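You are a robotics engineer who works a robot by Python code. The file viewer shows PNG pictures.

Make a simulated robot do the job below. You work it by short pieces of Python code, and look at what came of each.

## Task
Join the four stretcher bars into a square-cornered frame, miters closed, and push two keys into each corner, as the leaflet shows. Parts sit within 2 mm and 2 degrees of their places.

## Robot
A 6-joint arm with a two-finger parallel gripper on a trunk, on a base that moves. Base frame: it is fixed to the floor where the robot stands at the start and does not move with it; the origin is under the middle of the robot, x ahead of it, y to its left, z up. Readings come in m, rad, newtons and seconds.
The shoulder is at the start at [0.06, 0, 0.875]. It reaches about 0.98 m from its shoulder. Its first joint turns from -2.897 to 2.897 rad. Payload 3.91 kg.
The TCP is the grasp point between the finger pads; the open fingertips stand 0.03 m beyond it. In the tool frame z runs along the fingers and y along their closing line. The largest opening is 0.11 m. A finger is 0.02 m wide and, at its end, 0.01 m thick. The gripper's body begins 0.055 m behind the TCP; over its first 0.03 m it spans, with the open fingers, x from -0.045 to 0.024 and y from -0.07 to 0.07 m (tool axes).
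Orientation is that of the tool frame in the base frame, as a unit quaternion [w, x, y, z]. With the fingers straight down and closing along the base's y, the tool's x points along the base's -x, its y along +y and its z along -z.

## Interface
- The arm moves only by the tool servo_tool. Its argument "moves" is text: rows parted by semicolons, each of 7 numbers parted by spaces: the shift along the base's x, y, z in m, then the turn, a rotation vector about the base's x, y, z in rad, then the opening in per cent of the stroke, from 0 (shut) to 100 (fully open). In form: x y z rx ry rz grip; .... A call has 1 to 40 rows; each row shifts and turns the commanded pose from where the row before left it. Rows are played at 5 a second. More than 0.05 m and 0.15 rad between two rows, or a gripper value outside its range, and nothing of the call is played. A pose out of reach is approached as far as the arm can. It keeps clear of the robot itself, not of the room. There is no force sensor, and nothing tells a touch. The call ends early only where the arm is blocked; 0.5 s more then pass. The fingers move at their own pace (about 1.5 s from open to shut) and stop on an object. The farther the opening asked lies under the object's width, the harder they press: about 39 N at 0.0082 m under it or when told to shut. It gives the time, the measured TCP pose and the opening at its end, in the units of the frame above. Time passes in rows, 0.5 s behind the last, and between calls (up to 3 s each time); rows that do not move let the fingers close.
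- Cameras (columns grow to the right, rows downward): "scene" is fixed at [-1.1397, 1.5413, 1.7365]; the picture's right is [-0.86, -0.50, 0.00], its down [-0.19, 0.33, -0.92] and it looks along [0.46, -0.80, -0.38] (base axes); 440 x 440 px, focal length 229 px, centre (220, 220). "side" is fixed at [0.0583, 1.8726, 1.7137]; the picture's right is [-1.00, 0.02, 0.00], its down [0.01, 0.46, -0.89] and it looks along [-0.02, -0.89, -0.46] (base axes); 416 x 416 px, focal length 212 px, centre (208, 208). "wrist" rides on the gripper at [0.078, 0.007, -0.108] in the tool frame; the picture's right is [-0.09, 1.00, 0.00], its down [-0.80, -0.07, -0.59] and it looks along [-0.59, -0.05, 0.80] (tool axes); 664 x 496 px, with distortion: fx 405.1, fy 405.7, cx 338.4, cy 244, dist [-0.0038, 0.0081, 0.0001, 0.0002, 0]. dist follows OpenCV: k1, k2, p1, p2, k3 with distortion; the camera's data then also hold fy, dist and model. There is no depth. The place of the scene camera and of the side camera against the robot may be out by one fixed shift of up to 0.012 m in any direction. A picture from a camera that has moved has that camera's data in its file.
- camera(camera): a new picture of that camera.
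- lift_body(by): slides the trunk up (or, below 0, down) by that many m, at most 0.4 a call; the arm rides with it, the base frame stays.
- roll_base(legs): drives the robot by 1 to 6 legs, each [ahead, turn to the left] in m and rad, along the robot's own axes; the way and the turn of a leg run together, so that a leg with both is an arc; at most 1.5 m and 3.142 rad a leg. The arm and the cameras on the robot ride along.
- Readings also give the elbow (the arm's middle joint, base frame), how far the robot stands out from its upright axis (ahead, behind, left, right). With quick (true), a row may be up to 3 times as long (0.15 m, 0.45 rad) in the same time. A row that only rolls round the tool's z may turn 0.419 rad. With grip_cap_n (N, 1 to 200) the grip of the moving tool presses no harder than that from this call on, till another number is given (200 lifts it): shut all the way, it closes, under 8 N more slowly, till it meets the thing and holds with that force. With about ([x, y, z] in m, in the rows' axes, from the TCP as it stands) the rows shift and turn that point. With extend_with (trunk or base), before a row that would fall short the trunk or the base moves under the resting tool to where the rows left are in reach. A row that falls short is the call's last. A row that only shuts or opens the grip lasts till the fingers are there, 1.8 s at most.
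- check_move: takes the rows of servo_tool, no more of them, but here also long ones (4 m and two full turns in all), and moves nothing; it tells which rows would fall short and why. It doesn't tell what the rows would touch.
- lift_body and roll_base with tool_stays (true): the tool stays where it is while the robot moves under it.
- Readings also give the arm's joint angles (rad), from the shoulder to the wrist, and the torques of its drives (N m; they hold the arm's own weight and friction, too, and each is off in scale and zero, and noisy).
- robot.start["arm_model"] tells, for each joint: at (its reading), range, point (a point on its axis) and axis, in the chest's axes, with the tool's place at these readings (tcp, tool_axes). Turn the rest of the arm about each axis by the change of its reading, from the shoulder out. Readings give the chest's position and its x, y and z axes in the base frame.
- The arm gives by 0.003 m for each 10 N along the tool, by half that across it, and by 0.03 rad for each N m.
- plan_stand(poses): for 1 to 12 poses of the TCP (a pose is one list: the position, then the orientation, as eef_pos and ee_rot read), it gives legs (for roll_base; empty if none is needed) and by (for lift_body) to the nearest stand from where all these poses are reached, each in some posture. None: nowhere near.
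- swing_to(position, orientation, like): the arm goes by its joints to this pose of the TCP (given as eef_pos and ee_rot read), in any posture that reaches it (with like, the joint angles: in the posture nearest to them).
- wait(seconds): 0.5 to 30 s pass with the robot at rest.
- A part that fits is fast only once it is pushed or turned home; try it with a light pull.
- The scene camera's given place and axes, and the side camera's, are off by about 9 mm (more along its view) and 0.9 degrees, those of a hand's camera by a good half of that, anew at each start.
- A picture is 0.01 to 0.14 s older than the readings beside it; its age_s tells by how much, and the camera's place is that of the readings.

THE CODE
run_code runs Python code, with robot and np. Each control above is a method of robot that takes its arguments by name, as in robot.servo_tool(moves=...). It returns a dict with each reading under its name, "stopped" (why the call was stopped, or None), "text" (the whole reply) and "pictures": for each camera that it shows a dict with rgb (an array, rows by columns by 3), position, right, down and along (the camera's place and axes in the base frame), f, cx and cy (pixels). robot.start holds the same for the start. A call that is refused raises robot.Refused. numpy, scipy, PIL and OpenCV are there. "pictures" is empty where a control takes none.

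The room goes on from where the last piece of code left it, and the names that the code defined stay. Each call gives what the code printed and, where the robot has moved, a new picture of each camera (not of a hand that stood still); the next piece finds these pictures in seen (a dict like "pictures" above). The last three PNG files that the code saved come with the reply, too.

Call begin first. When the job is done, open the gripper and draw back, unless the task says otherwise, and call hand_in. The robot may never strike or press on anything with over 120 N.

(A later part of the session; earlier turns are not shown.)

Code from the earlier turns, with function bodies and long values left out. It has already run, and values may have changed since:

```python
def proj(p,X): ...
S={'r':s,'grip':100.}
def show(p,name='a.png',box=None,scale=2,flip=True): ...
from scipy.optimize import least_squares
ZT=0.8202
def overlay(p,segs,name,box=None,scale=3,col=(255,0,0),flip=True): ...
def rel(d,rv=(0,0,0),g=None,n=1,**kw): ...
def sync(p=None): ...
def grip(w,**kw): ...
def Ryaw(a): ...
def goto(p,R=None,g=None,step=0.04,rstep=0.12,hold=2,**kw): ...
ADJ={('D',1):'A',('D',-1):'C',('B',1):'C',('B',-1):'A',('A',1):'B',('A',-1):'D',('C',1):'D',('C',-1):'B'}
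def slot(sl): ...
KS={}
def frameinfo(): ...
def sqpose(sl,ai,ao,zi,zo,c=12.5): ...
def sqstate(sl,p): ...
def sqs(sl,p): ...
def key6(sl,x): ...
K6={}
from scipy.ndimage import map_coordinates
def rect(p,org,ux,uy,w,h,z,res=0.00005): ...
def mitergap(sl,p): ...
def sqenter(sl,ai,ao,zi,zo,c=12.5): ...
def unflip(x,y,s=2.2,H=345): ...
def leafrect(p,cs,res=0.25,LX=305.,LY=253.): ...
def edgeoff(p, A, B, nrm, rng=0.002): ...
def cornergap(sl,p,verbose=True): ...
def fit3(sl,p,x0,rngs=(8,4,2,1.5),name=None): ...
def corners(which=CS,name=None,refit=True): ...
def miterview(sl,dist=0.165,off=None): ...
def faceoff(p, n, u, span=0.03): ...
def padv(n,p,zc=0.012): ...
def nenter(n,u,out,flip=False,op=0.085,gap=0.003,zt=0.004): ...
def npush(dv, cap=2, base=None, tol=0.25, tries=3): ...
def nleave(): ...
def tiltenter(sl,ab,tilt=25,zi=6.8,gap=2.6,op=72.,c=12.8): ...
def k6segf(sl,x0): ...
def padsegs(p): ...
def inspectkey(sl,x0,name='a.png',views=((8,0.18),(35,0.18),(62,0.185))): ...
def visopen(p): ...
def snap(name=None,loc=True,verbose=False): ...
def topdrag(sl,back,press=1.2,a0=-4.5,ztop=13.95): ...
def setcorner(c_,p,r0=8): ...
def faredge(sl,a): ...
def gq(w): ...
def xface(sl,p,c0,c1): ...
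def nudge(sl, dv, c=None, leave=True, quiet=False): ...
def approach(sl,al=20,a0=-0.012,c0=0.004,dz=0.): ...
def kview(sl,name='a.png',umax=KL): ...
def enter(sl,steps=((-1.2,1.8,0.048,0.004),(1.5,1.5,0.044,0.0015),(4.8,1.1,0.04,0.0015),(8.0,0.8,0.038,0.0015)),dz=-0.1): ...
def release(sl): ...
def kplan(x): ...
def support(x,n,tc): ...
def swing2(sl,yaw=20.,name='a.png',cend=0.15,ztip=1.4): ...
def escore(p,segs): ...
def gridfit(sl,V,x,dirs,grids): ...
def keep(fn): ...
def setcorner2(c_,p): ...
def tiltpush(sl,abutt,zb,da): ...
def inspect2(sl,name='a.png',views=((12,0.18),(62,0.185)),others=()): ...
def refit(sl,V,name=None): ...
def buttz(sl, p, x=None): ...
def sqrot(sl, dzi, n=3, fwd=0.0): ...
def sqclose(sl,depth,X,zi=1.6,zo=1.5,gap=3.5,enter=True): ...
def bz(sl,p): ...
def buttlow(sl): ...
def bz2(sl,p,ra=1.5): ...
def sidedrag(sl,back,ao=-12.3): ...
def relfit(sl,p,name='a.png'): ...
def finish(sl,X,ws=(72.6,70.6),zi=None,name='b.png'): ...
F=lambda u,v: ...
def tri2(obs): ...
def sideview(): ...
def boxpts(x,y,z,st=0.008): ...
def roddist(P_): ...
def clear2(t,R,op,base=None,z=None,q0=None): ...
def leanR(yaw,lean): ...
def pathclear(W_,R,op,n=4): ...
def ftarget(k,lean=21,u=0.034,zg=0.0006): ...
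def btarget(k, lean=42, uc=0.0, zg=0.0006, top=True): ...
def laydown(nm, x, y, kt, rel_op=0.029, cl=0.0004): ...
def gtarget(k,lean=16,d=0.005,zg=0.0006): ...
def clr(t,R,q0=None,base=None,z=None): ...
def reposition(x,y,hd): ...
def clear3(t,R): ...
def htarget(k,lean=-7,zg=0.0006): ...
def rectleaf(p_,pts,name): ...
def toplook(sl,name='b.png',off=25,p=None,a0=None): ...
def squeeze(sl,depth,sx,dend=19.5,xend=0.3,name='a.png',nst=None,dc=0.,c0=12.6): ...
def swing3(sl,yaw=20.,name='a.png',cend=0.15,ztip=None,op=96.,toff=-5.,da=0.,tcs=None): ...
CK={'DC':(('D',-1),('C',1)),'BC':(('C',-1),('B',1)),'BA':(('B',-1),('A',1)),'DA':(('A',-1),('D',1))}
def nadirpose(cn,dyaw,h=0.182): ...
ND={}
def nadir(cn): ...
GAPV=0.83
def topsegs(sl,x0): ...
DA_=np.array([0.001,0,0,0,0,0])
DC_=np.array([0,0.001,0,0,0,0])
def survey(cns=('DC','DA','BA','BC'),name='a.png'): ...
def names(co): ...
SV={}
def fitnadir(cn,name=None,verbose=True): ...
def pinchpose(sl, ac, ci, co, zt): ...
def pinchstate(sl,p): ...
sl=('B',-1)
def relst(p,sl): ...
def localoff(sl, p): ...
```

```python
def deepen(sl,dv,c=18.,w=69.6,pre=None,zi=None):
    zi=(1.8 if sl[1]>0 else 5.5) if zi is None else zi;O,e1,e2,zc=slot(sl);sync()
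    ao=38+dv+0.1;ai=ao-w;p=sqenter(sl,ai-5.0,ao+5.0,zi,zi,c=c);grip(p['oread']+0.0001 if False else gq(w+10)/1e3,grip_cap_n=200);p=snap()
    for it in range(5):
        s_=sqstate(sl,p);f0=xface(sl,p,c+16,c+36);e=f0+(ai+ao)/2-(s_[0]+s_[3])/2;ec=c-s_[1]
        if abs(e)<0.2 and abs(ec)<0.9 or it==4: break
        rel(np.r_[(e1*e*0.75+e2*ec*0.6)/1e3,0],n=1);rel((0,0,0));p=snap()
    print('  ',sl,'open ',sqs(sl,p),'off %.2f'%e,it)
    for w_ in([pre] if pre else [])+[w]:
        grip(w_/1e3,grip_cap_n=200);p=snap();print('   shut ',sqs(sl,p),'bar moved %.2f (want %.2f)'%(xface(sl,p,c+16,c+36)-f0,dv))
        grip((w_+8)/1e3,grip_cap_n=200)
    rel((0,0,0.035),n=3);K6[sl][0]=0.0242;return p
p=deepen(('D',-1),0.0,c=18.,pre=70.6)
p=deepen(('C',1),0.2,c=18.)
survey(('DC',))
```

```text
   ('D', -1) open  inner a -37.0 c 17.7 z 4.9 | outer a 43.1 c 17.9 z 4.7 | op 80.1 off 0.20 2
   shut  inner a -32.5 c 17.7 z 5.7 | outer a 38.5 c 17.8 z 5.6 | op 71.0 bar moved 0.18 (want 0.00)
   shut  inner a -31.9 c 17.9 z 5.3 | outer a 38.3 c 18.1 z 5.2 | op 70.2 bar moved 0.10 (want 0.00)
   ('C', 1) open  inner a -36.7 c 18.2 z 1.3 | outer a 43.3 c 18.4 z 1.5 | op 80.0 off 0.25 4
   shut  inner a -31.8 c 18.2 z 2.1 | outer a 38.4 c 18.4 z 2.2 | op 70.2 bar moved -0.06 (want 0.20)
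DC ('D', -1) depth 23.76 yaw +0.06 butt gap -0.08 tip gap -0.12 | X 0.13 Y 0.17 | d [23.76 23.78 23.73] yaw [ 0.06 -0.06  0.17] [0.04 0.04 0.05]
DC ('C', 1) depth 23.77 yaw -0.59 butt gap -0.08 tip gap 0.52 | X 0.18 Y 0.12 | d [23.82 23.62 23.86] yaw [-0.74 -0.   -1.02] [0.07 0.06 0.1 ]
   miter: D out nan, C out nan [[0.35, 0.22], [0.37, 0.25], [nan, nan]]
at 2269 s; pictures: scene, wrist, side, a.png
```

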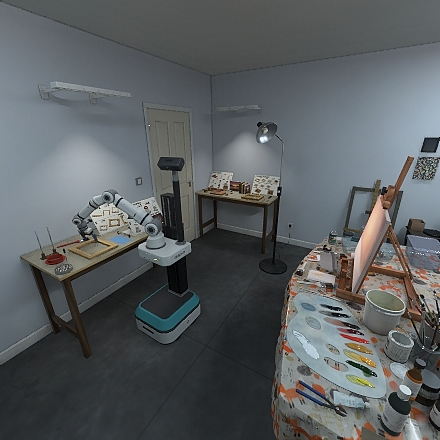

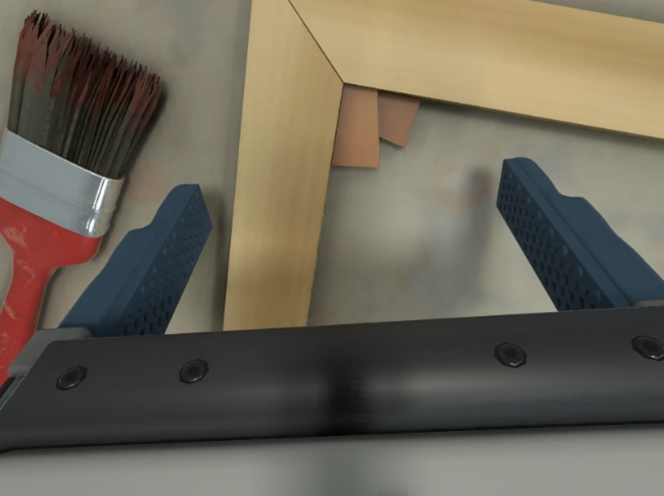

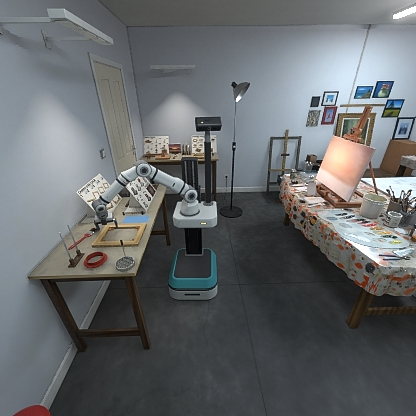

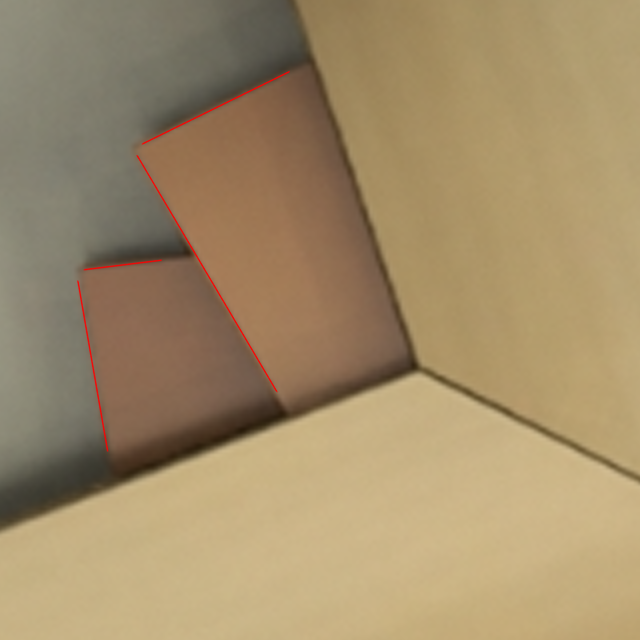

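```python
def chromaedge(p,A,B,nrm,rng=0.0016):
    # points on the key's outline (orange on the -nrm side, table on the +nrm side), found from colour so that shading drops out
    L=np.linalg.norm(B-A);n=max(4,int(L/0.0005));ts=np.linspace(0,1,n);ss=np.arange(-rng,rng+1e-9,0.00005)
    Xs=A+ts[:,None,None]*(B-A)+ss[None,:,None]*nrm;uv=proj(p,Xs.reshape(-1,3))
    if 'lin' not in p: p['lin']=(p['rgb'].astype(np.float32)/255)**2.2
    pr=np.stack([map_coordinates(p['lin'][...,c],[uv[:,1],uv[:,0]],order=1) for c in range(3)],-1).reshape(n,len(ss),3)
    out_=ss>rng*0.6;in_=ss<-rng*0.6;al=pr[:,out_,0].sum()/pr[:,out_,1].sum();k=pr[...,0]-al*pr[...,1]
    from scipy.ndimage import uniform_filter1d as uf
    hi=uf(k[:,in_].mean(1),5);lo=uf(k[:,out_].mean(1),9);mid=np.abs(ss)<=rng*0.7
    f=(k-lo[:,None])/(hi-lo)[:,None];off=f[:,mid].sum(1)*0.00005-rng*0.7
    return A+ts[:,None]*(B-A)+off[:,None]*nrm
def chromafit(sl,p,x0):
    O,e1,e2,zc=slot(sl);x=x0.copy()
    for it in range(2):
        top,_=key6(sl,x);A_=(top[:,:2]-O)@e1*1e3;f0=(A_[1]+23.2)/(A_[1]-A_[2]);pts=[]
        for i,j,fa,fb in((1,2,f0,0.975),(2,3,0.07,0.88)):
            d=top[j]-top[i];nn=np.cross(d,[0,0,1.]);nn/=np.linalg.norm(nn);nn*=np.sign(nn@(top[i]-top.mean(0)))
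            pts.append((i,j,chromaedge(p,top[i]+d*fa,top[i]+d*fb,nn)))
        def f(z):
            xx=x.copy();xx[:3]=z;t_,_=key6(sl,xx);r=[]
            for i,j,P_ in pts:
                d=(t_[j]-t_[i])[:2];d/=np.linalg.norm(d);q=P_[:,:2]-t_[i][:2];r.append((q[:,0]*d[1]-q[:,1]*d[0])*1e3)
            return np.concatenate(r)
        r=least_squares(f,x[:3],x_scale=[1e-3,1e-3,0.02],loss='soft_l1',f_scale=0.05);x[:3]=r.x
    return x,np.std(r.fun)
def chromarep(cn):
    for sl in CK[cn]:
        rows=[]
        for p in ND[cn]:
            x,s_=chromafit(sl,p,K6[sl]);sx,sy=localoff(sl,p);P_=kplan(x);rows.append([x[0]*1e3-sx,np.degrees(x[2])-6.75,P_[3,1]+sy,x[1]*1e3+sy,s_])
        r=np.array(rows);print(cn,sl,'depth %.2f yaw %+.2f butt %.2f tip %.2f'%tuple(r.mean(0)[:4]),'| yaw',r[:,1].round(2),'sd',r[:,4].round(3),'| old yaw %+.2f'%SV[sl][1])
for cn in CK: chromarep(cn)
```

```text
DC ('D', -1) depth 23.79 yaw -0.25 butt -0.07 tip 0.20 | yaw [-0.28 -0.34 -0.13] sd [0.027 0.027 0.03 ] | old yaw +0.06
DC ('C', 1) depth 23.83 yaw +0.04 butt 0.07 tip 0.05 | yaw [0.03 0.09 0.  ] sd [0.045 0.052 0.038] | old yaw -0.59
BC ('C', -1) depth 23.51 yaw -0.47 butt -0.11 tip 0.38 | yaw [-0.32 -0.58 -0.51] sd [0.033 0.038 0.048] | old yaw -0.44
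BC ('B', 1) depth 23.68 yaw +0.22 butt 0.14 tip -0.05 | yaw [0.29 0.17 0.18] sd [0.039 0.05  0.03 ] | old yaw +0.28
BA ('B', -1) depth 24.06 yaw +0.00 butt -0.26 tip -0.24 | yaw [ 0.04  0.04 -0.07] sd [0.042 0.054 0.057] | old yaw +0.05
BA ('A', 1) depth 23.98 yaw +0.87 butt 0.49 tip -0.34 | yaw [0.95 0.85 0.8 ] sd [0.031 0.038 0.037] | old yaw +0.76
DA ('A', -1) depth 23.48 yaw +0.04 butt -0.22 tip -0.24 | yaw [ 0.16  0.12 -0.15] sd [0.028 0.029 0.029] | old yaw +0.50
DA ('D', 1) depth 23.56 yaw -0.42 butt 0.22 tip 0.66 | yaw [-0.44 -0.37 -0.45] sd [0.028 0.03  0.038] | old yaw -0.37
at 2269 s; pictures: none, as the robot has not moved
```

```python
goto([0.66,0.61,0.93],Ryaw(np.radians(90)),step=0.02);sync()
out=[]
for w in(69.6,70.0,69.3,69.6,69.0,70.6,69.6,70.0,69.3,69.0,70.3,69.6):
    grip((w+9)/1e3,grip_cap_n=200);grip(w/1e3);p=snap(loc=False);v=visopen(p);out.append((w,round(v[1]-v[0]-1.4,2),round(p['oread']*1e3,2)))
print(sorted(out))
```

```text
[(69.0, np.float64(68.9), 68.9), (69.0, np.float64(68.91), 69.1), (69.3, np.float64(68.9), 68.9), (69.3, np.float64(68.91), 69.1), (69.6, np.float64(69.87), 70.0), (69.6, np.float64(69.87), 70.2), (69.6, np.float64(69.88), 69.9), (69.6, np.float64(69.88), 70.0), (70.0, np.float64(69.87), 69.9), (70.0, np.float64(69.87), 69.9), (70.3, np.float64(69.87), 69.9), (70.6, np.float64(70.87), 71.0)]
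at 2287 s; pictures: scene, wrist, side
```

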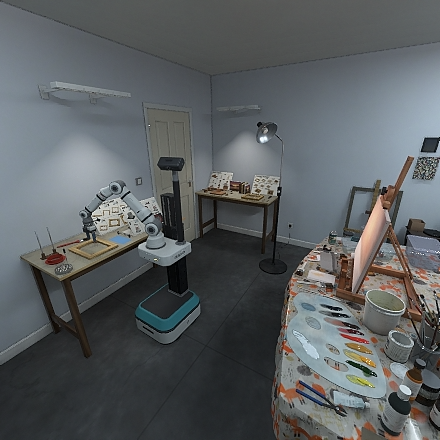

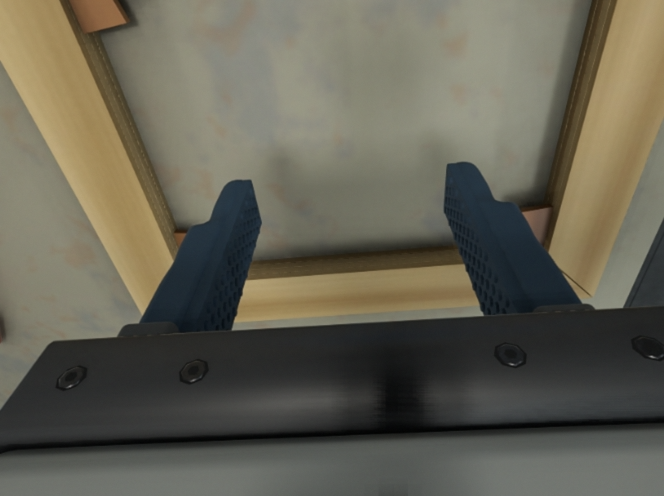

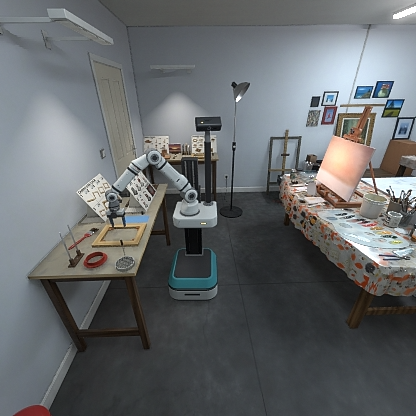

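```python
def fitnadir(cn,name=None,verbose=True):
    ps=ND[cn]
    for sl in CK[cn]:
        rows=[]
        for p in ps:
            x=K6[sl].copy();x[1]=0.0002;x[2]=np.radians(6.75);x[3]=GAPV/(x[0]*1e3+0.8);x[4]=-0.00042;x[5]=0;sf=topsegs(sl,x)
            best=max(((escore(p,sf(x+DA_*da+DC_*dc,p)),da,dc) for da in np.arange(-2,2.1,0.25) for dc in np.arange(-1.2,1.3,0.3)));x=x+DA_*best[1]+DC_*best[2]
            x,s_=chromafit(sl,p,x);x,s_=chromafit(sl,p,x)
            sx,sy=localoff(sl,p);P_=kplan(x);rows.append([x[0]*1e3-sx,np.degrees(x[2])-6.75,P_[3,1]+sy,x[1]*1e3+sy,sx,sy,s_,0,x[0],x[1],x[2]])
        r=np.array(rows);m=r.mean(0);SV[sl]=m[:6]
        x=K6[sl].copy();x[:3]=m[8:11];x[3]=GAPV/(x[0]*1e3+0.8);x[4]=-0.00042;x[5]=0;K6[sl]=x;KS[sl]=x[:4].copy()
        if verbose: print(cn,sl,'depth %.2f yaw %+.2f butt gap %.2f tip gap %.2f | X %.2f Y %.2f |'%tuple(m[:6]),'d',r[:,0].round(2),'yaw',r[:,1].round(2),r[:,6].round(2))
    with np.errstate(all='ignore'): g=np.array([cornergap(CK[cn][0],p,False) for p in ps])
    sl=CK[cn][0]
    if verbose: print('   miter (%s, %s):'%(sl[0],ADJ[sl]),g.round(2).tolist())
    p=ps[1];O,e1,e2,zc=slot(sl);u=proj(p,np.r_[O-0.008*e1+0.008*e2,ZT+0.012])[0]
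    return overlay(p,sum([topsegs(s_,K6[s_])(K6[s_],p) for s_ in CK[cn]],[]),name,box=(int(u[0]-80),max(0,int(u[1]-80)),int(u[0]+80),max(0,int(u[1]-80))+160),scale=4)
p=deepen(('D',-1),0.0,c=13.5)
p=deepen(('C',1),0.0,c=13.5)
survey(('DC',))
```

```text
('D', -1) open  inner a -36.5 c 13.2 z 5.7 | outer a 43.3 c 13.0 z 5.1 | op 79.8 off 0.03 0
   shut  inner a -31.8 c 13.1 z 5.5 | outer a 38.5 c 12.9 z 5.0 | op 70.3 bar moved 0.10 (want 0.00)
   ('C', 1) open  inner a -36.8 c 13.3 z 2.0 | outer a 43.0 c 13.5 z 2.0 | op 79.8 off 0.20 0
   shut  inner a -31.9 c 13.3 z 1.8 | outer a 38.2 c 13.4 z 1.8 | op 70.1 bar moved -0.01 (want 0.00)
DC ('D', -1) depth 24.39 yaw -0.11 butt gap -0.02 tip gap 0.11 | X 0.17 Y 0.20 | d [24.41 24.44 24.31] yaw [-0.08 -0.29  0.03] [0.03 0.03 0.03]
DC ('C', 1) depth 24.31 yaw -0.24 butt gap -0.07 tip gap 0.19 | X 0.22 Y 0.16 | d [24.33 24.34 24.27] yaw [-0.23 -0.34 -0.14] [0.04 0.05 0.05]
   miter (D, C): [[0.48, 0.27], [0.45, 0.29], [nan, nan]]
at 2314 s; pictures: scene, wrist, side, a.png
```

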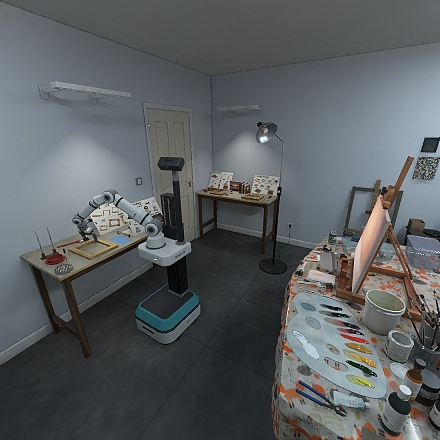

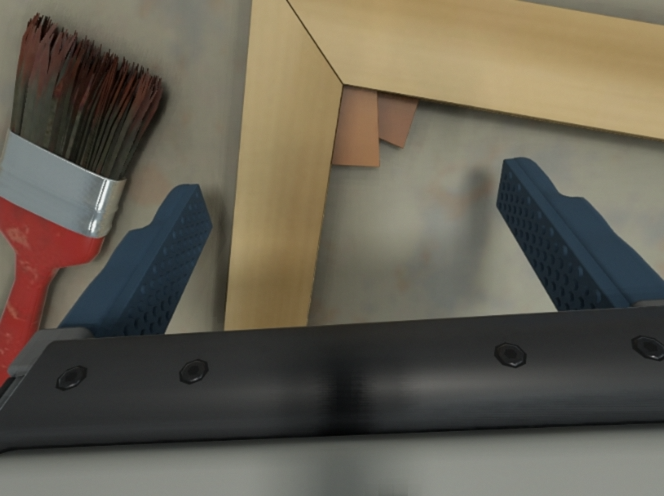

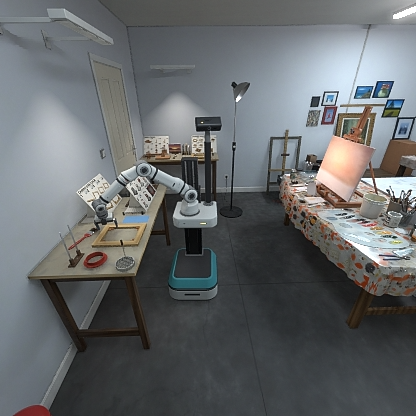

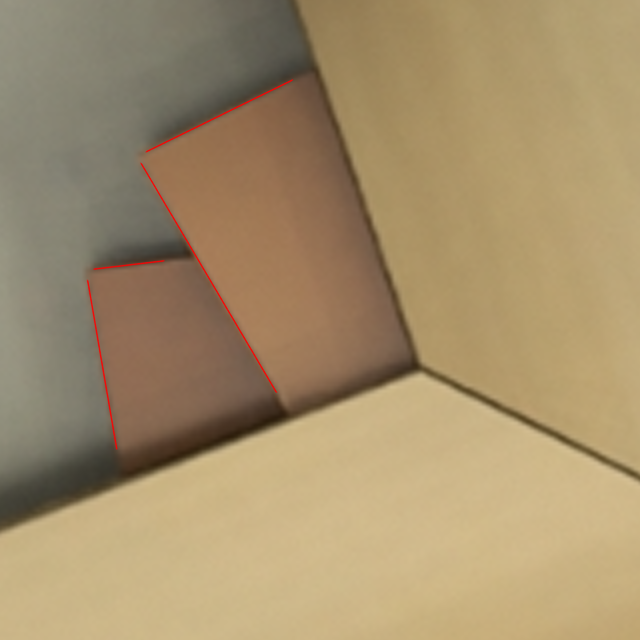

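```python
goto([S['cp'][0],S['cp'][1],0.91],step=0.012,hold=0)
p=deepen(('C',-1),0.05,c=14.5)
p=deepen(('B',1),-0.2,c=14.5)
survey(('BC',))
```

```text
('C', -1) open  inner a -36.9 c 15.0 z 5.0 | outer a 43.0 c 15.0 z 5.1 | op 79.9 off 0.15 1
   shut  inner a -31.8 c 15.0 z 4.8 | outer a 38.1 c 15.0 z 5.0 | op 69.9 bar moved 0.07 (want 0.05)
   ('B', 1) open  inner a -36.9 c 14.7 z 1.7 | outer a 43.3 c 14.9 z 1.7 | op 80.2 off -0.20 1
   shut  inner a -30.8 c 15.1 z 1.4 | outer a 39.0 c 15.3 z 1.4 | op 69.8 bar moved 0.51 (want -0.20)
BC ('C', -1) depth 24.29 yaw -0.70 butt gap 0.38 tip gap 1.09 | X 0.03 Y 0.80 | d [24.24 24.28 24.35] yaw [-0.55 -0.69 -0.86] [0.04 0.03 0.03]
BC ('B', 1) depth 24.54 yaw -0.10 butt gap -0.05 tip gap 0.07 | X 0.75 Y 0.07 | d [24.56 24.54 24.53] yaw [-0.1  -0.07 -0.12] [0.04 0.03 0.04]
   miter (C, B): [[nan, nan], [0.16, 1.27], [0.18, 1.23]]
at 2339 s; pictures: scene, wrist, side, a.png
```

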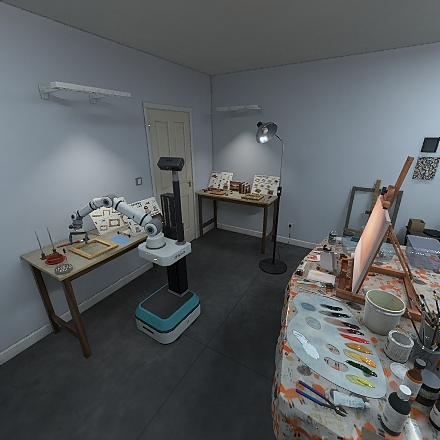

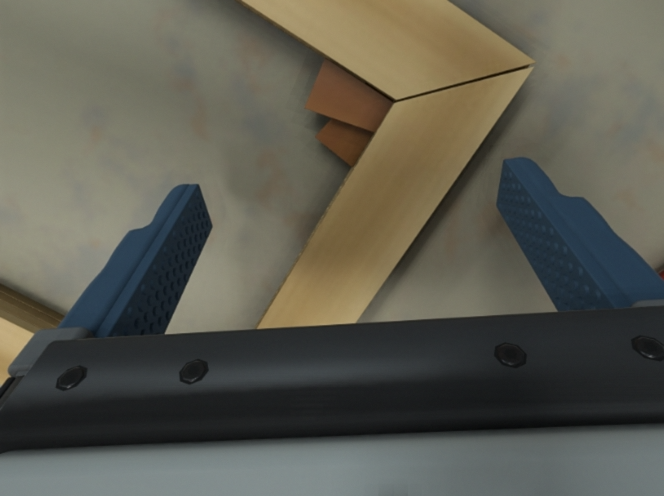

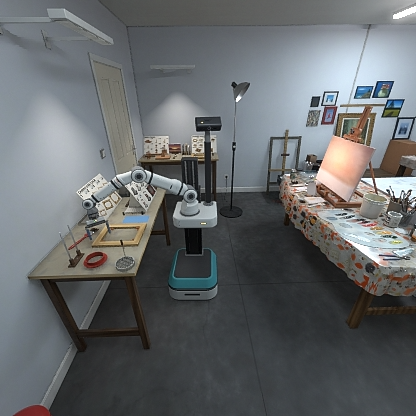

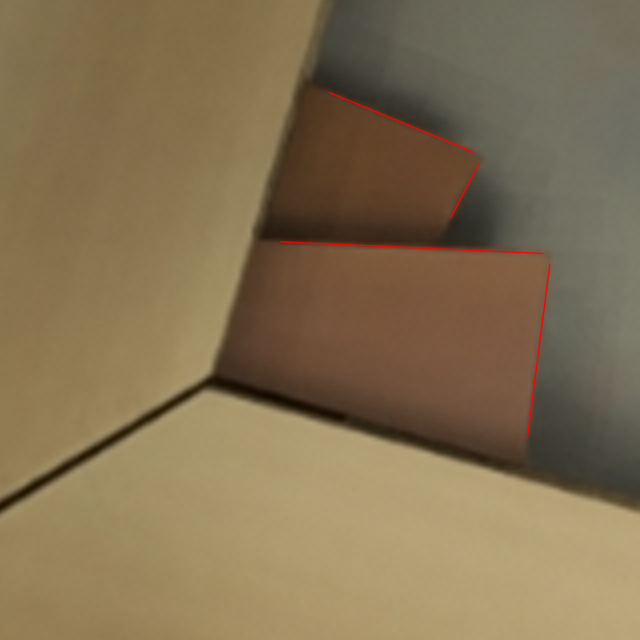

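```python
goto([S['cp'][0],S['cp'][1],0.91],step=0.012,hold=0)
p=nudge(('B',1),-0.85)
survey(('BC',))
```

```text
nudge ('B', 1) want -0.73 at the finger, moved -0.89; op 86.4/86.2 30
BC ('C', -1) depth 24.22 yaw -0.14 butt gap -0.21 tip gap -0.05 | X 0.02 Y -0.17 | d [24.23 24.25 24.19] yaw [-0.09 -0.21 -0.12] [0.03 0.04 0.04]
BC ('B', 1) depth 24.58 yaw +0.13 butt gap 0.11 tip gap -0.00 | X -0.21 Y 0.06 | d [24.61 24.59 24.54] yaw [-0.04  0.23  0.21] [0.04 0.03 0.03]
   miter (C, B): [[nan, nan], [0.25, 0.2], [0.23, 0.23]]
at 2353 s; pictures: scene, wrist, side, a.png
```

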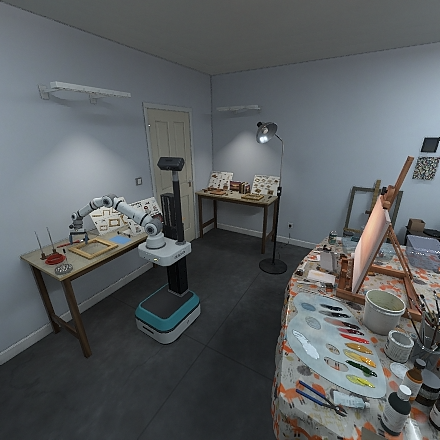

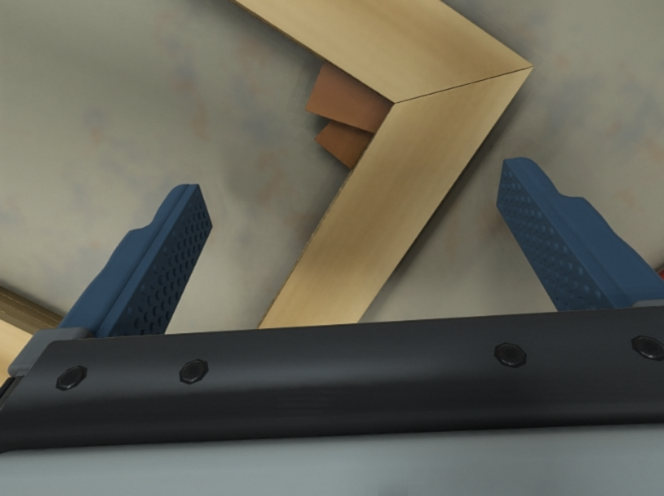

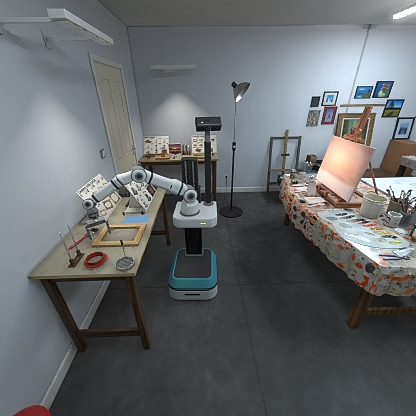

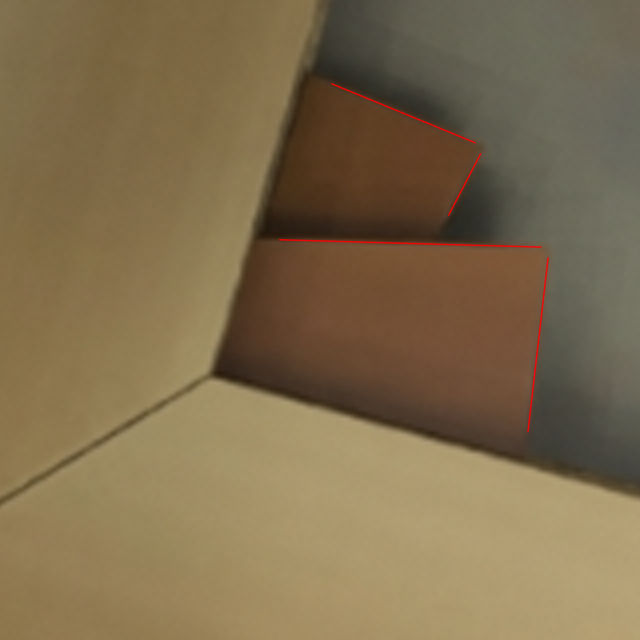

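```python
p=sync();print(p['t'],p['open'])
rel((0,0,0.04),n=2)
sync()
print(S['cp'],S['cR'].round(2))
```

```text
[0.7795 0.6545 0.8844] 0.10966932055697609
[0.7784 0.6539 0.9242] [[-0.55  0.81 -0.19]
 [ 0.77  0.58  0.27]
 [ 0.33  0.   -0.95]]
at 2354 s; pictures: scene, wrist, side
```

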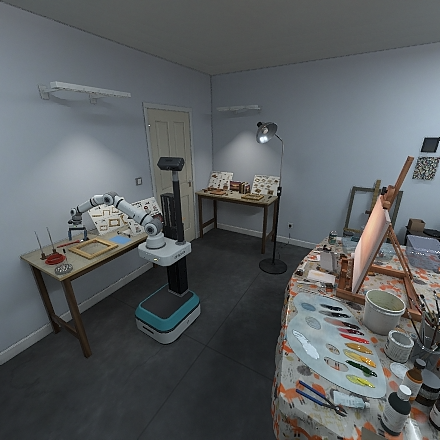

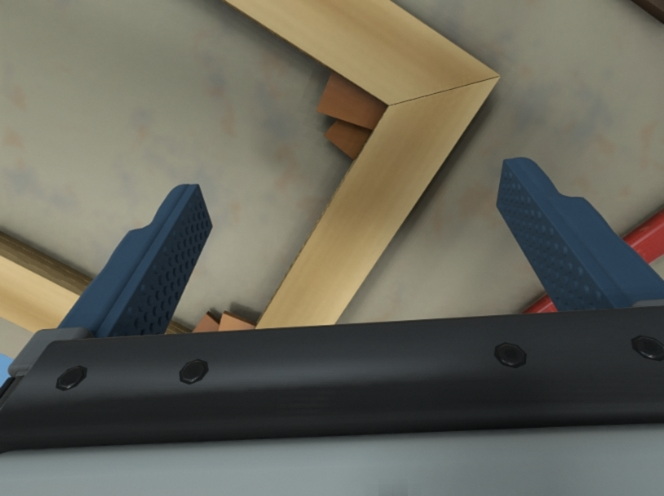

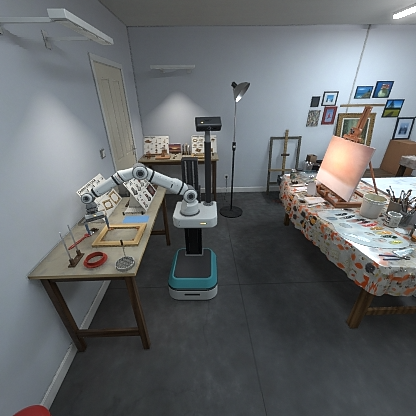

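```python
p=deepen(('D',1),0.15,c=14.5)
show(p,'a.png',box=(100,0,600,345),scale=2.0)
```

```text
('D', 1) open  inner a -36.4 c 14.2 z 2.0 | outer a 43.2 c 13.9 z 2.4 | op 79.5 off -0.17 1
   shut  inner a -31.6 c 14.2 z 1.8 | outer a 38.3 c 13.9 z 2.2 | op 69.9 bar moved 0.19 (want 0.15)
at 2368 s; pictures: scene, wrist, side, a.png
```

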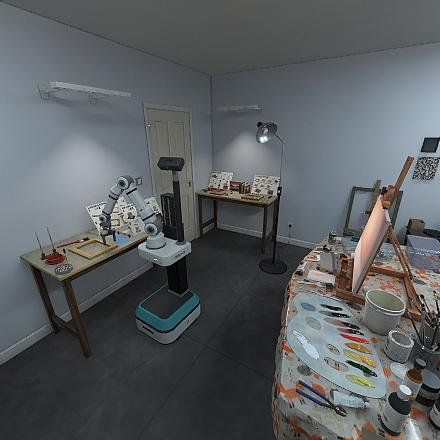

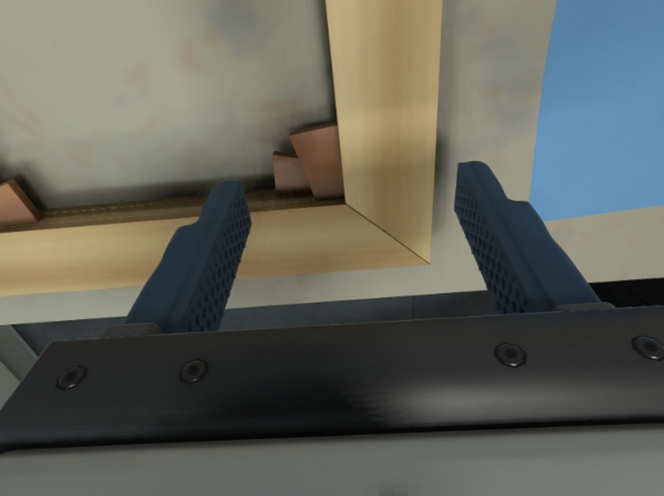

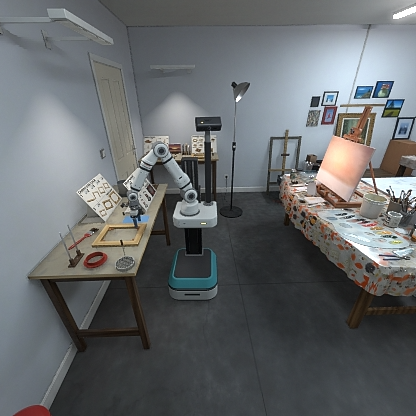

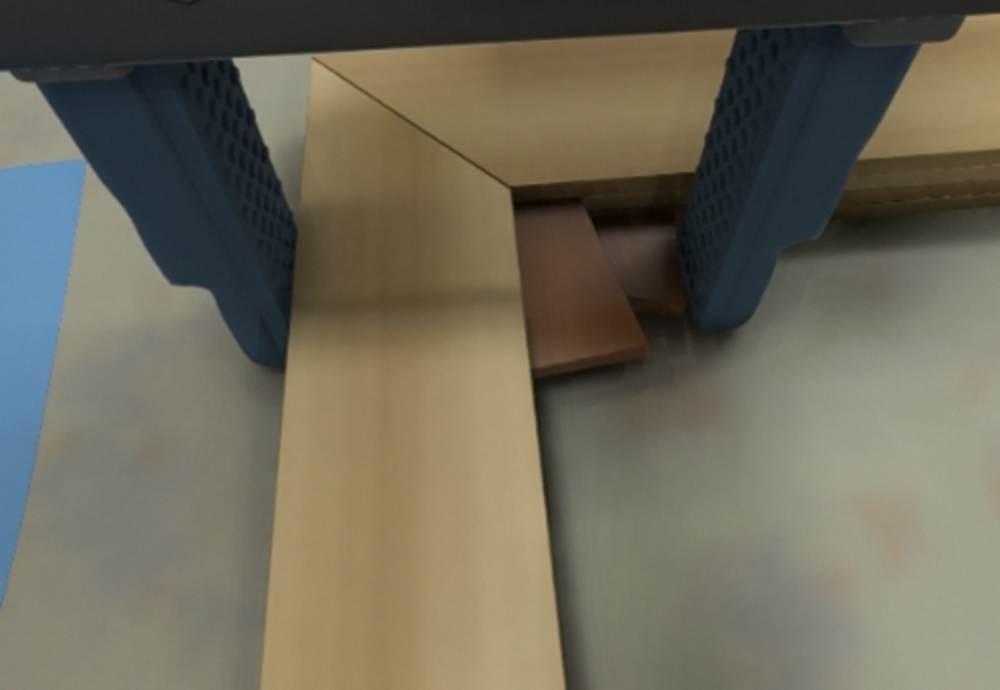

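```python
p=deepen(('A',-1),-0.3,c=14.5)
survey(('DA',))
```

```text
('A', -1) open  inner a -37.1 c 14.8 z 6.1 | outer a 43.1 c 14.3 z 5.7 | op 80.2 off 0.07 0
   shut  inner a -32.0 c 14.8 z 6.0 | outer a 38.1 c 14.4 z 5.6 | op 70.1 bar moved -0.06 (want -0.30)
DA ('A', -1) depth 24.02 yaw +0.01 butt gap -0.24 tip gap -0.23 | X -0.00 Y 0.25 | d [24.06 24.02 23.98] yaw [-0.2   0.07  0.15] [0.03 0.03 0.04]
DA ('D', 1) depth 24.33 yaw -0.64 butt gap -0.08 tip gap 0.57 | X 0.23 Y 0.02 | d [24.36 24.35 24.28] yaw [-0.68 -0.66 -0.59] [0.03 0.04 0.03]
   miter (A, D): [[nan, nan], [nan, nan], [1.14, -0.59]]
at 2391 s; pictures: scene, wrist, side, a.png
```

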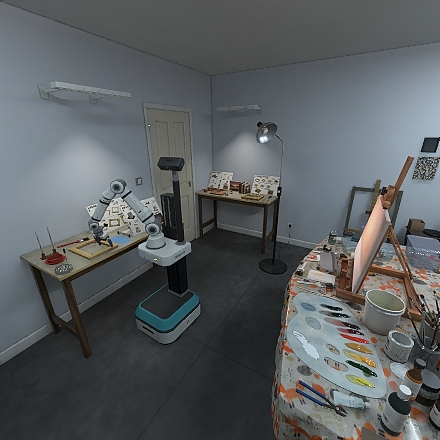

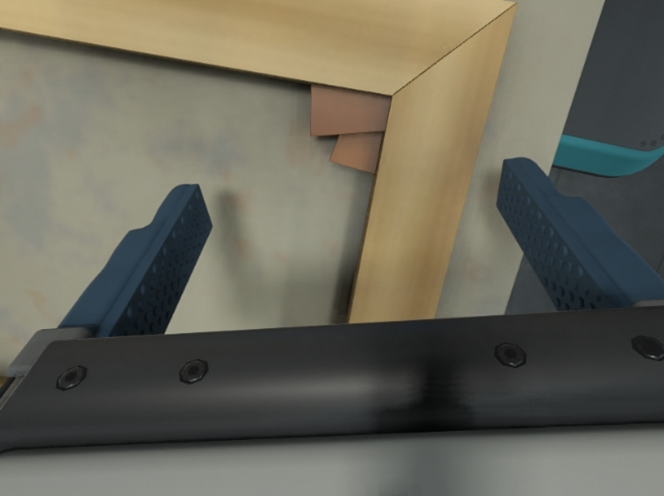

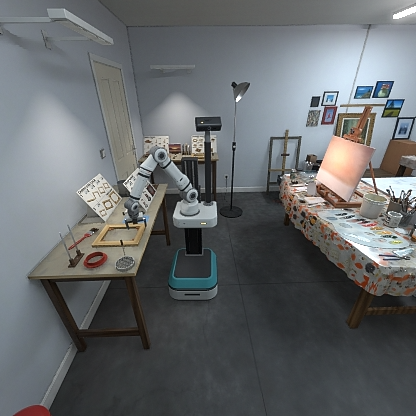

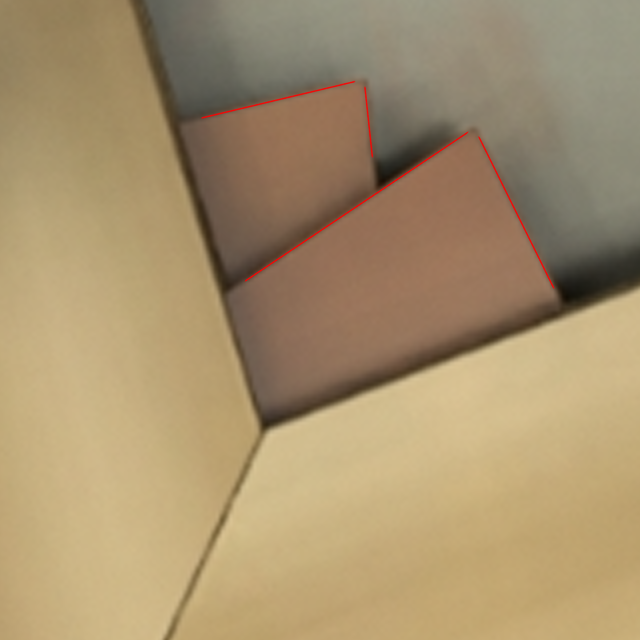

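```python
p=nudge(('A',-1),-0.35)
survey(('DA',))
```

```text
nudge ('A', -1) want -0.29 at the finger, moved -0.41; op 83.4/82.7 10
DA ('A', -1) depth 24.23 yaw -0.20 butt gap -0.14 tip gap 0.07 | X -0.56 Y 0.41 | d [24.25 24.25 24.21] yaw [-0.14 -0.18 -0.27] [0.03 0.03 0.04]
DA ('D', 1) depth 24.15 yaw +0.00 butt gap 0.03 tip gap 0.05 | X 0.39 Y -0.54 | d [24.18 24.19 24.08] yaw [ 0.02 -0.05  0.03] [0.02 0.04 0.03]
   miter (A, D): [[nan, nan], [nan, nan], [2.27, -1.88]]
at 2413 s; pictures: scene, wrist, side, a.png
```

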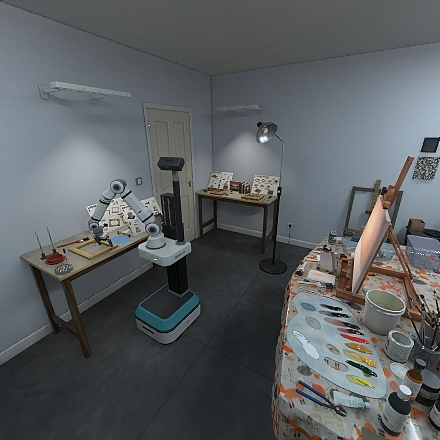

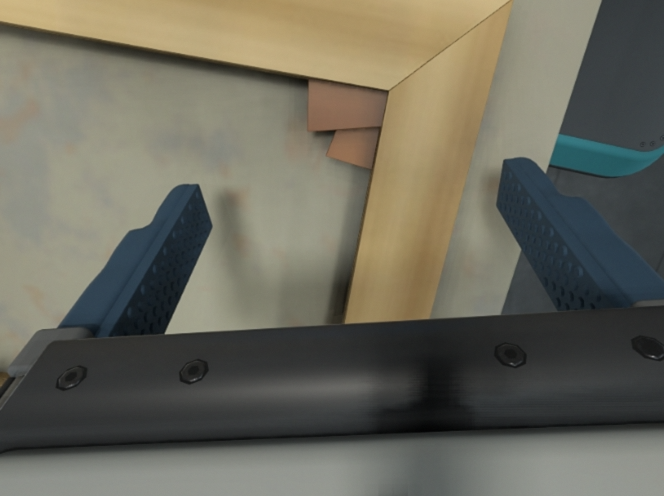

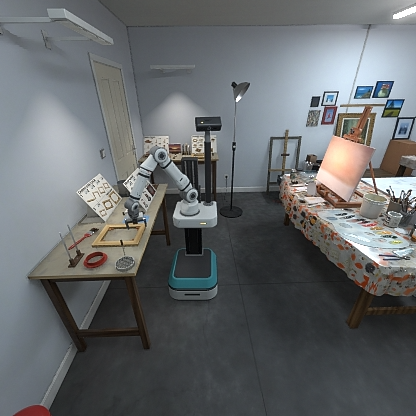

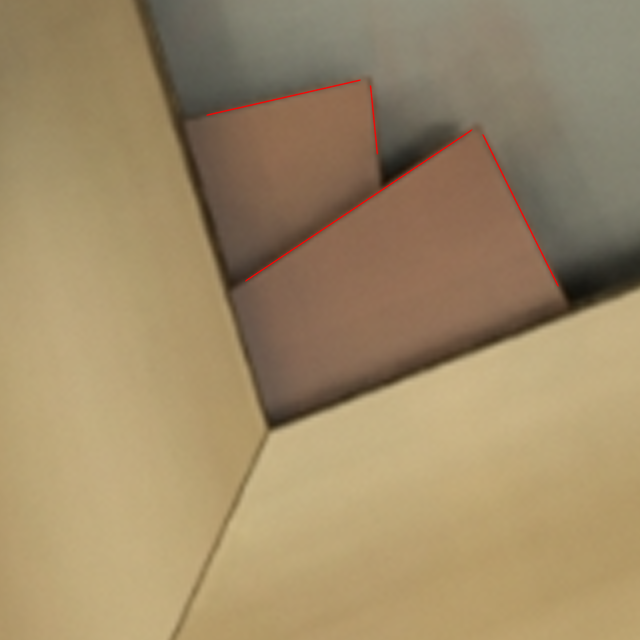

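```python
survey(('BA',))
```

```text
BA ('B', -1) depth 23.99 yaw +0.61 butt gap -0.01 tip gap -0.58 | X -0.19 Y -0.52 | d [23.97 24.02 23.98] yaw [0.44 0.68 0.71] [0.04 0.04 0.05]
BA ('A', 1) depth 24.08 yaw +0.55 butt gap 0.24 tip gap -0.28 | X -0.46 Y -0.24 | d [24.03 24.09 24.12] yaw [0.51 0.67 0.49] [0.04 0.03 0.04]
   miter (B, A): [[nan, nan], [nan, nan], [nan, nan]]
at 2423 s; pictures: scene, wrist, side, a.png
```

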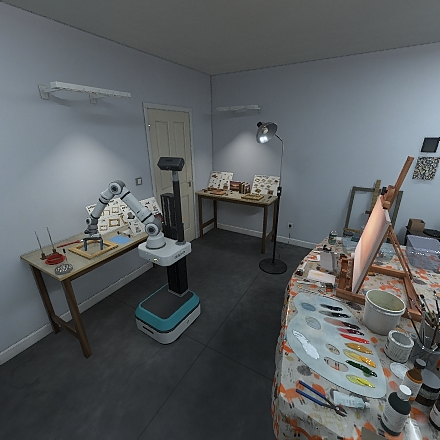

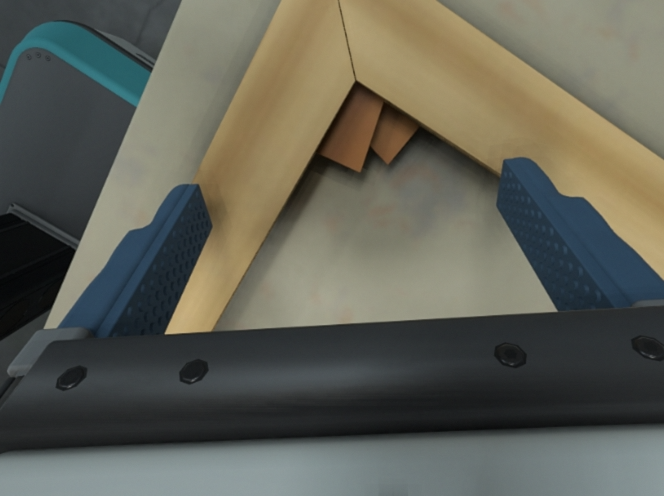

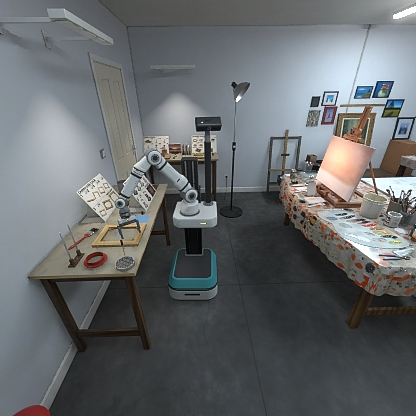

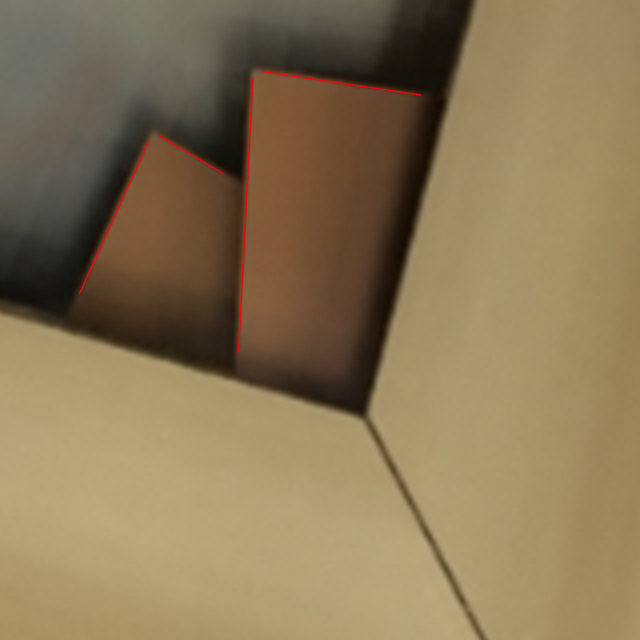

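```python
print(keep(lambda:corners([('B',-1),('D',1)],'a.png')));frameinfo()
```

```text
('B', -1) X in/out 0.02 -0.23  Y in/out 0.12 -0.04 line [-0.09 -0.07 -0.18] gap [0.61 0.33 0.45] => B out by 0.49, A out by 0.17
('D', 1) X in/out -0.02 -0.05  Y in/out -0.12 -0.23 line [-0.07 -0.03  0.02] gap [0.27 0.28 0.24] => D out by 0.22, A out by 0.15
{('B', -1): array([0.4879, 0.1677]), ('D', 1): array([0.2204, 0.1515])}
inner lengths {'A': np.float64(177.85), 'B': np.float64(228.31), 'C': np.float64(177.95), 'D': np.float64(228.32)} angle errors {'DC': np.float64(0.15), 'DA': np.float64(0.15), 'BC': np.float64(0.17), 'BA': np.float64(0.18)}
{'A': (array([543.85, 609.85]), np.float64(90.06)), 'B': (array([657.91, 699.24]), np.float64(0.24)), 'C': (array([772.17, 610.74]), np.float64(270.06)), 'D': (array([658.1 , 521.34]), np.float64(180.21))}
at 2430 s; pictures: scene, wrist, side, a.png
```

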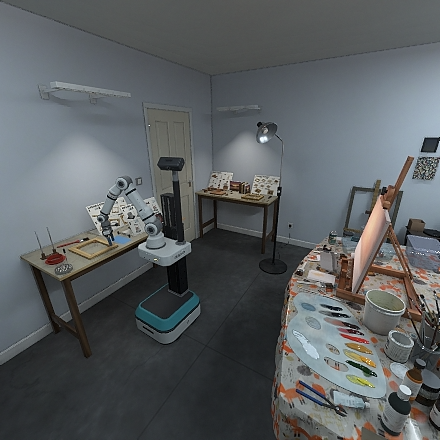

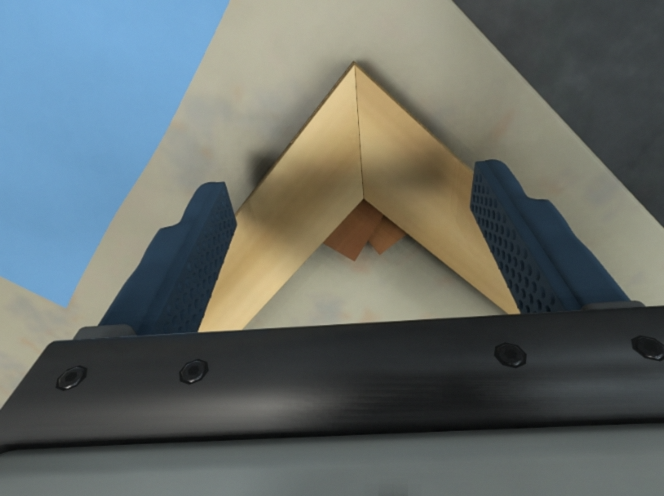

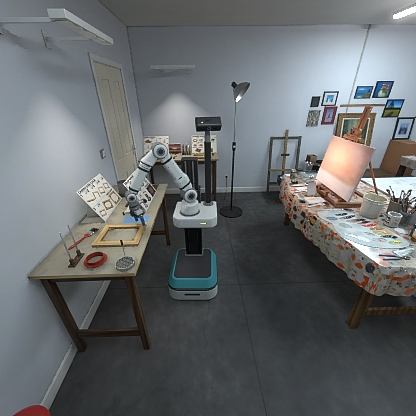

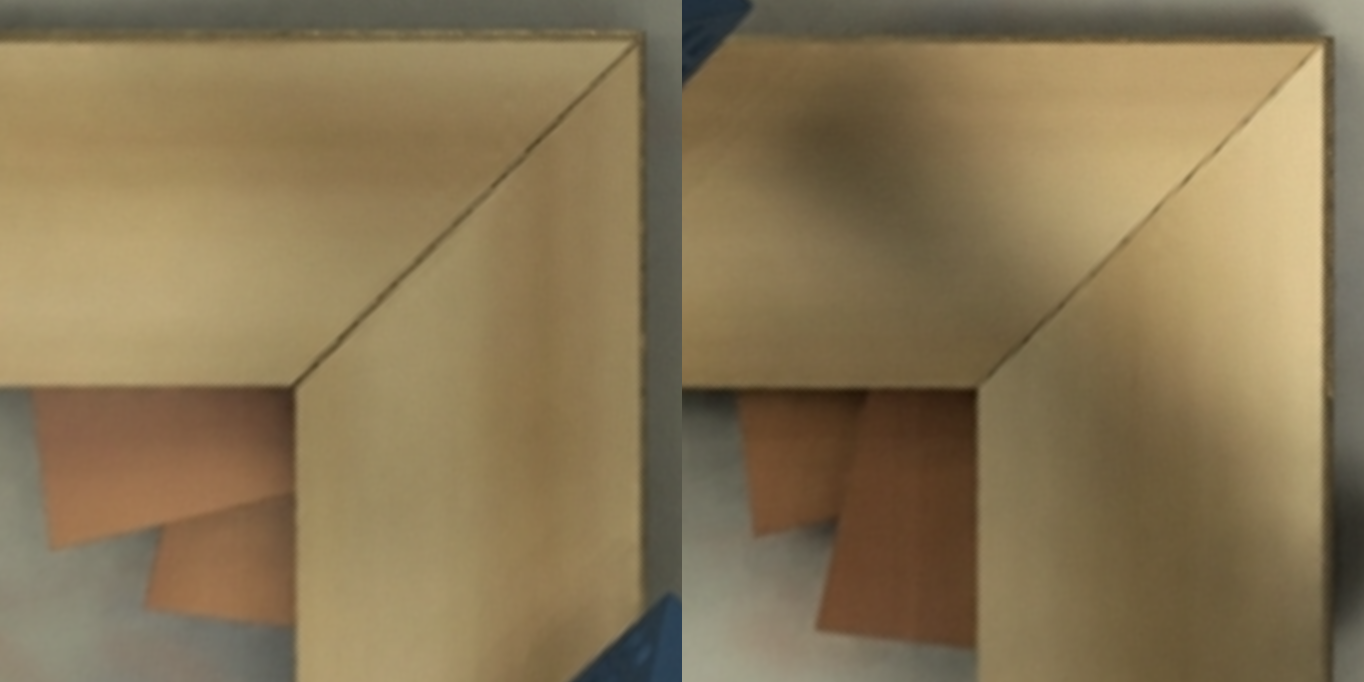

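```python
for k in [('B',-1),('A',1)]: print(k,(K6[k][:2]*1e3).round(2),np.degrees(K6[k][2]).round(2),K6[k][3:])
swing3(('B',-1),cend=0.0)
```

```text
('B', -1) [23.93 -0.48] 7.32 [ 0.0337 -0.0004  0.    ]
('A', 1) [24.05 -0.19] 7.34 [ 0.034  -0.0004  0.    ]
  swung: travel 3.7 op 88.4/88.0 ztip 3.8 X 0.00->-0.12 Y 0.03->-0.05 0
at 2440 s; pictures: scene, wrist, side, a.png
```

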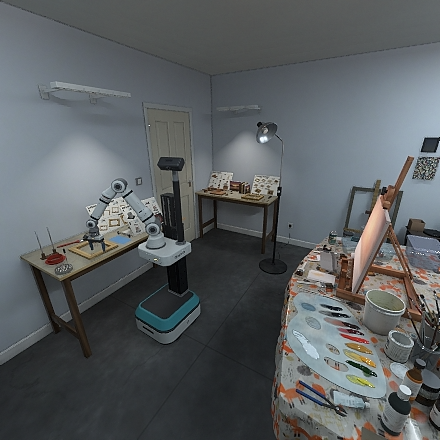

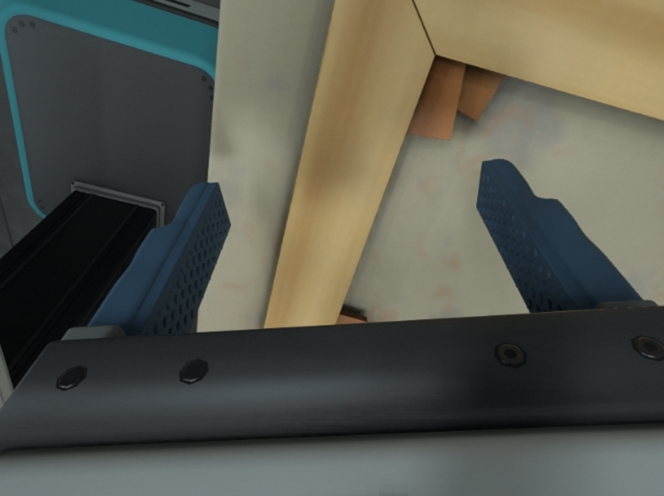

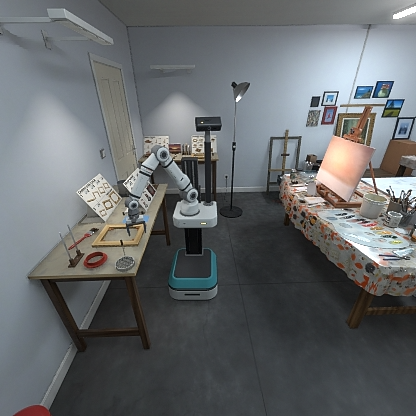

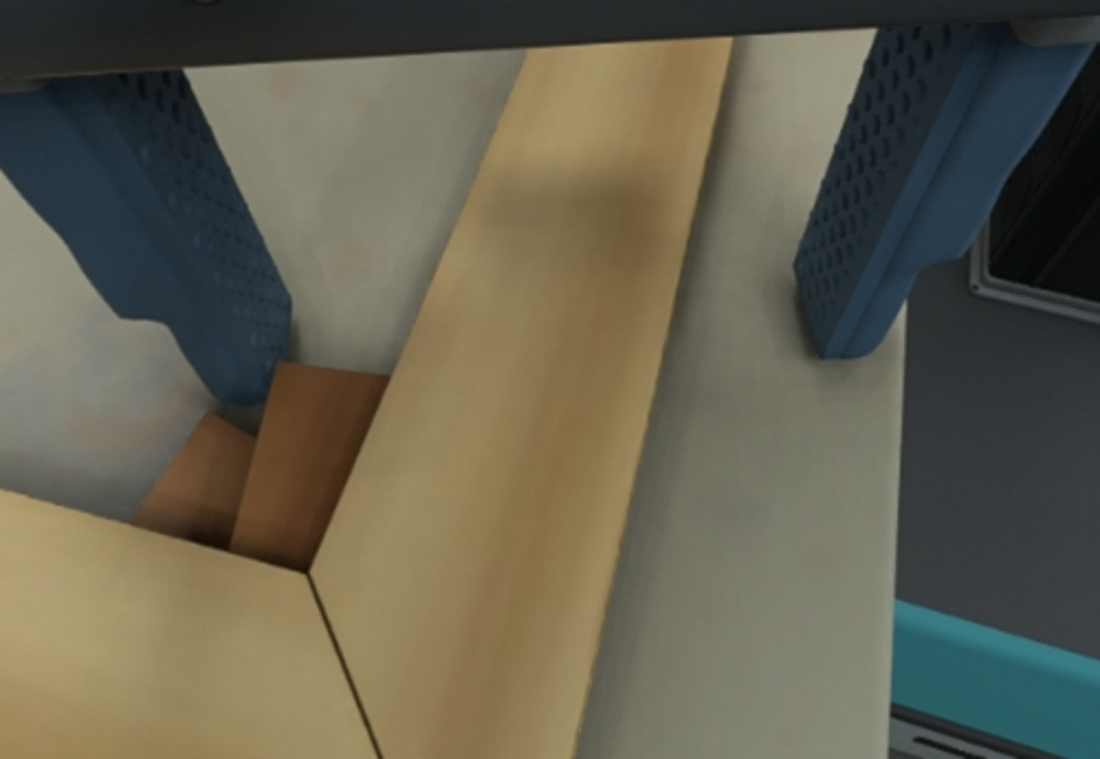

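```python
swing3(('A',1),cend=0.0,name='b.png')
survey(('BA',))
```

```text
swung: travel 2.5 op 90.4/89.3 ztip 1.5 X 0.07->0.03 Y -0.22->-0.18 16
BA ('B', -1) depth 23.97 yaw +0.59 butt gap -0.08 tip gap -0.64 | X -0.11 Y 0.05 | d [23.98 24.01 23.93] yaw [0.54 0.55 0.67] [0.05 0.06 0.07]
BA ('A', 1) depth 24.04 yaw +0.16 butt gap -0.17 tip gap -0.30 | X 0.10 Y -0.16 | d [23.9  24.14 24.09] yaw [ 0.41  0.07 -0.02] [0.04 0.05 0.04]
   miter (B, A): [[nan, nan], [nan, nan], [nan, nan]]
at 2457 s; pictures: scene, wrist, side, b.png, a.png
```

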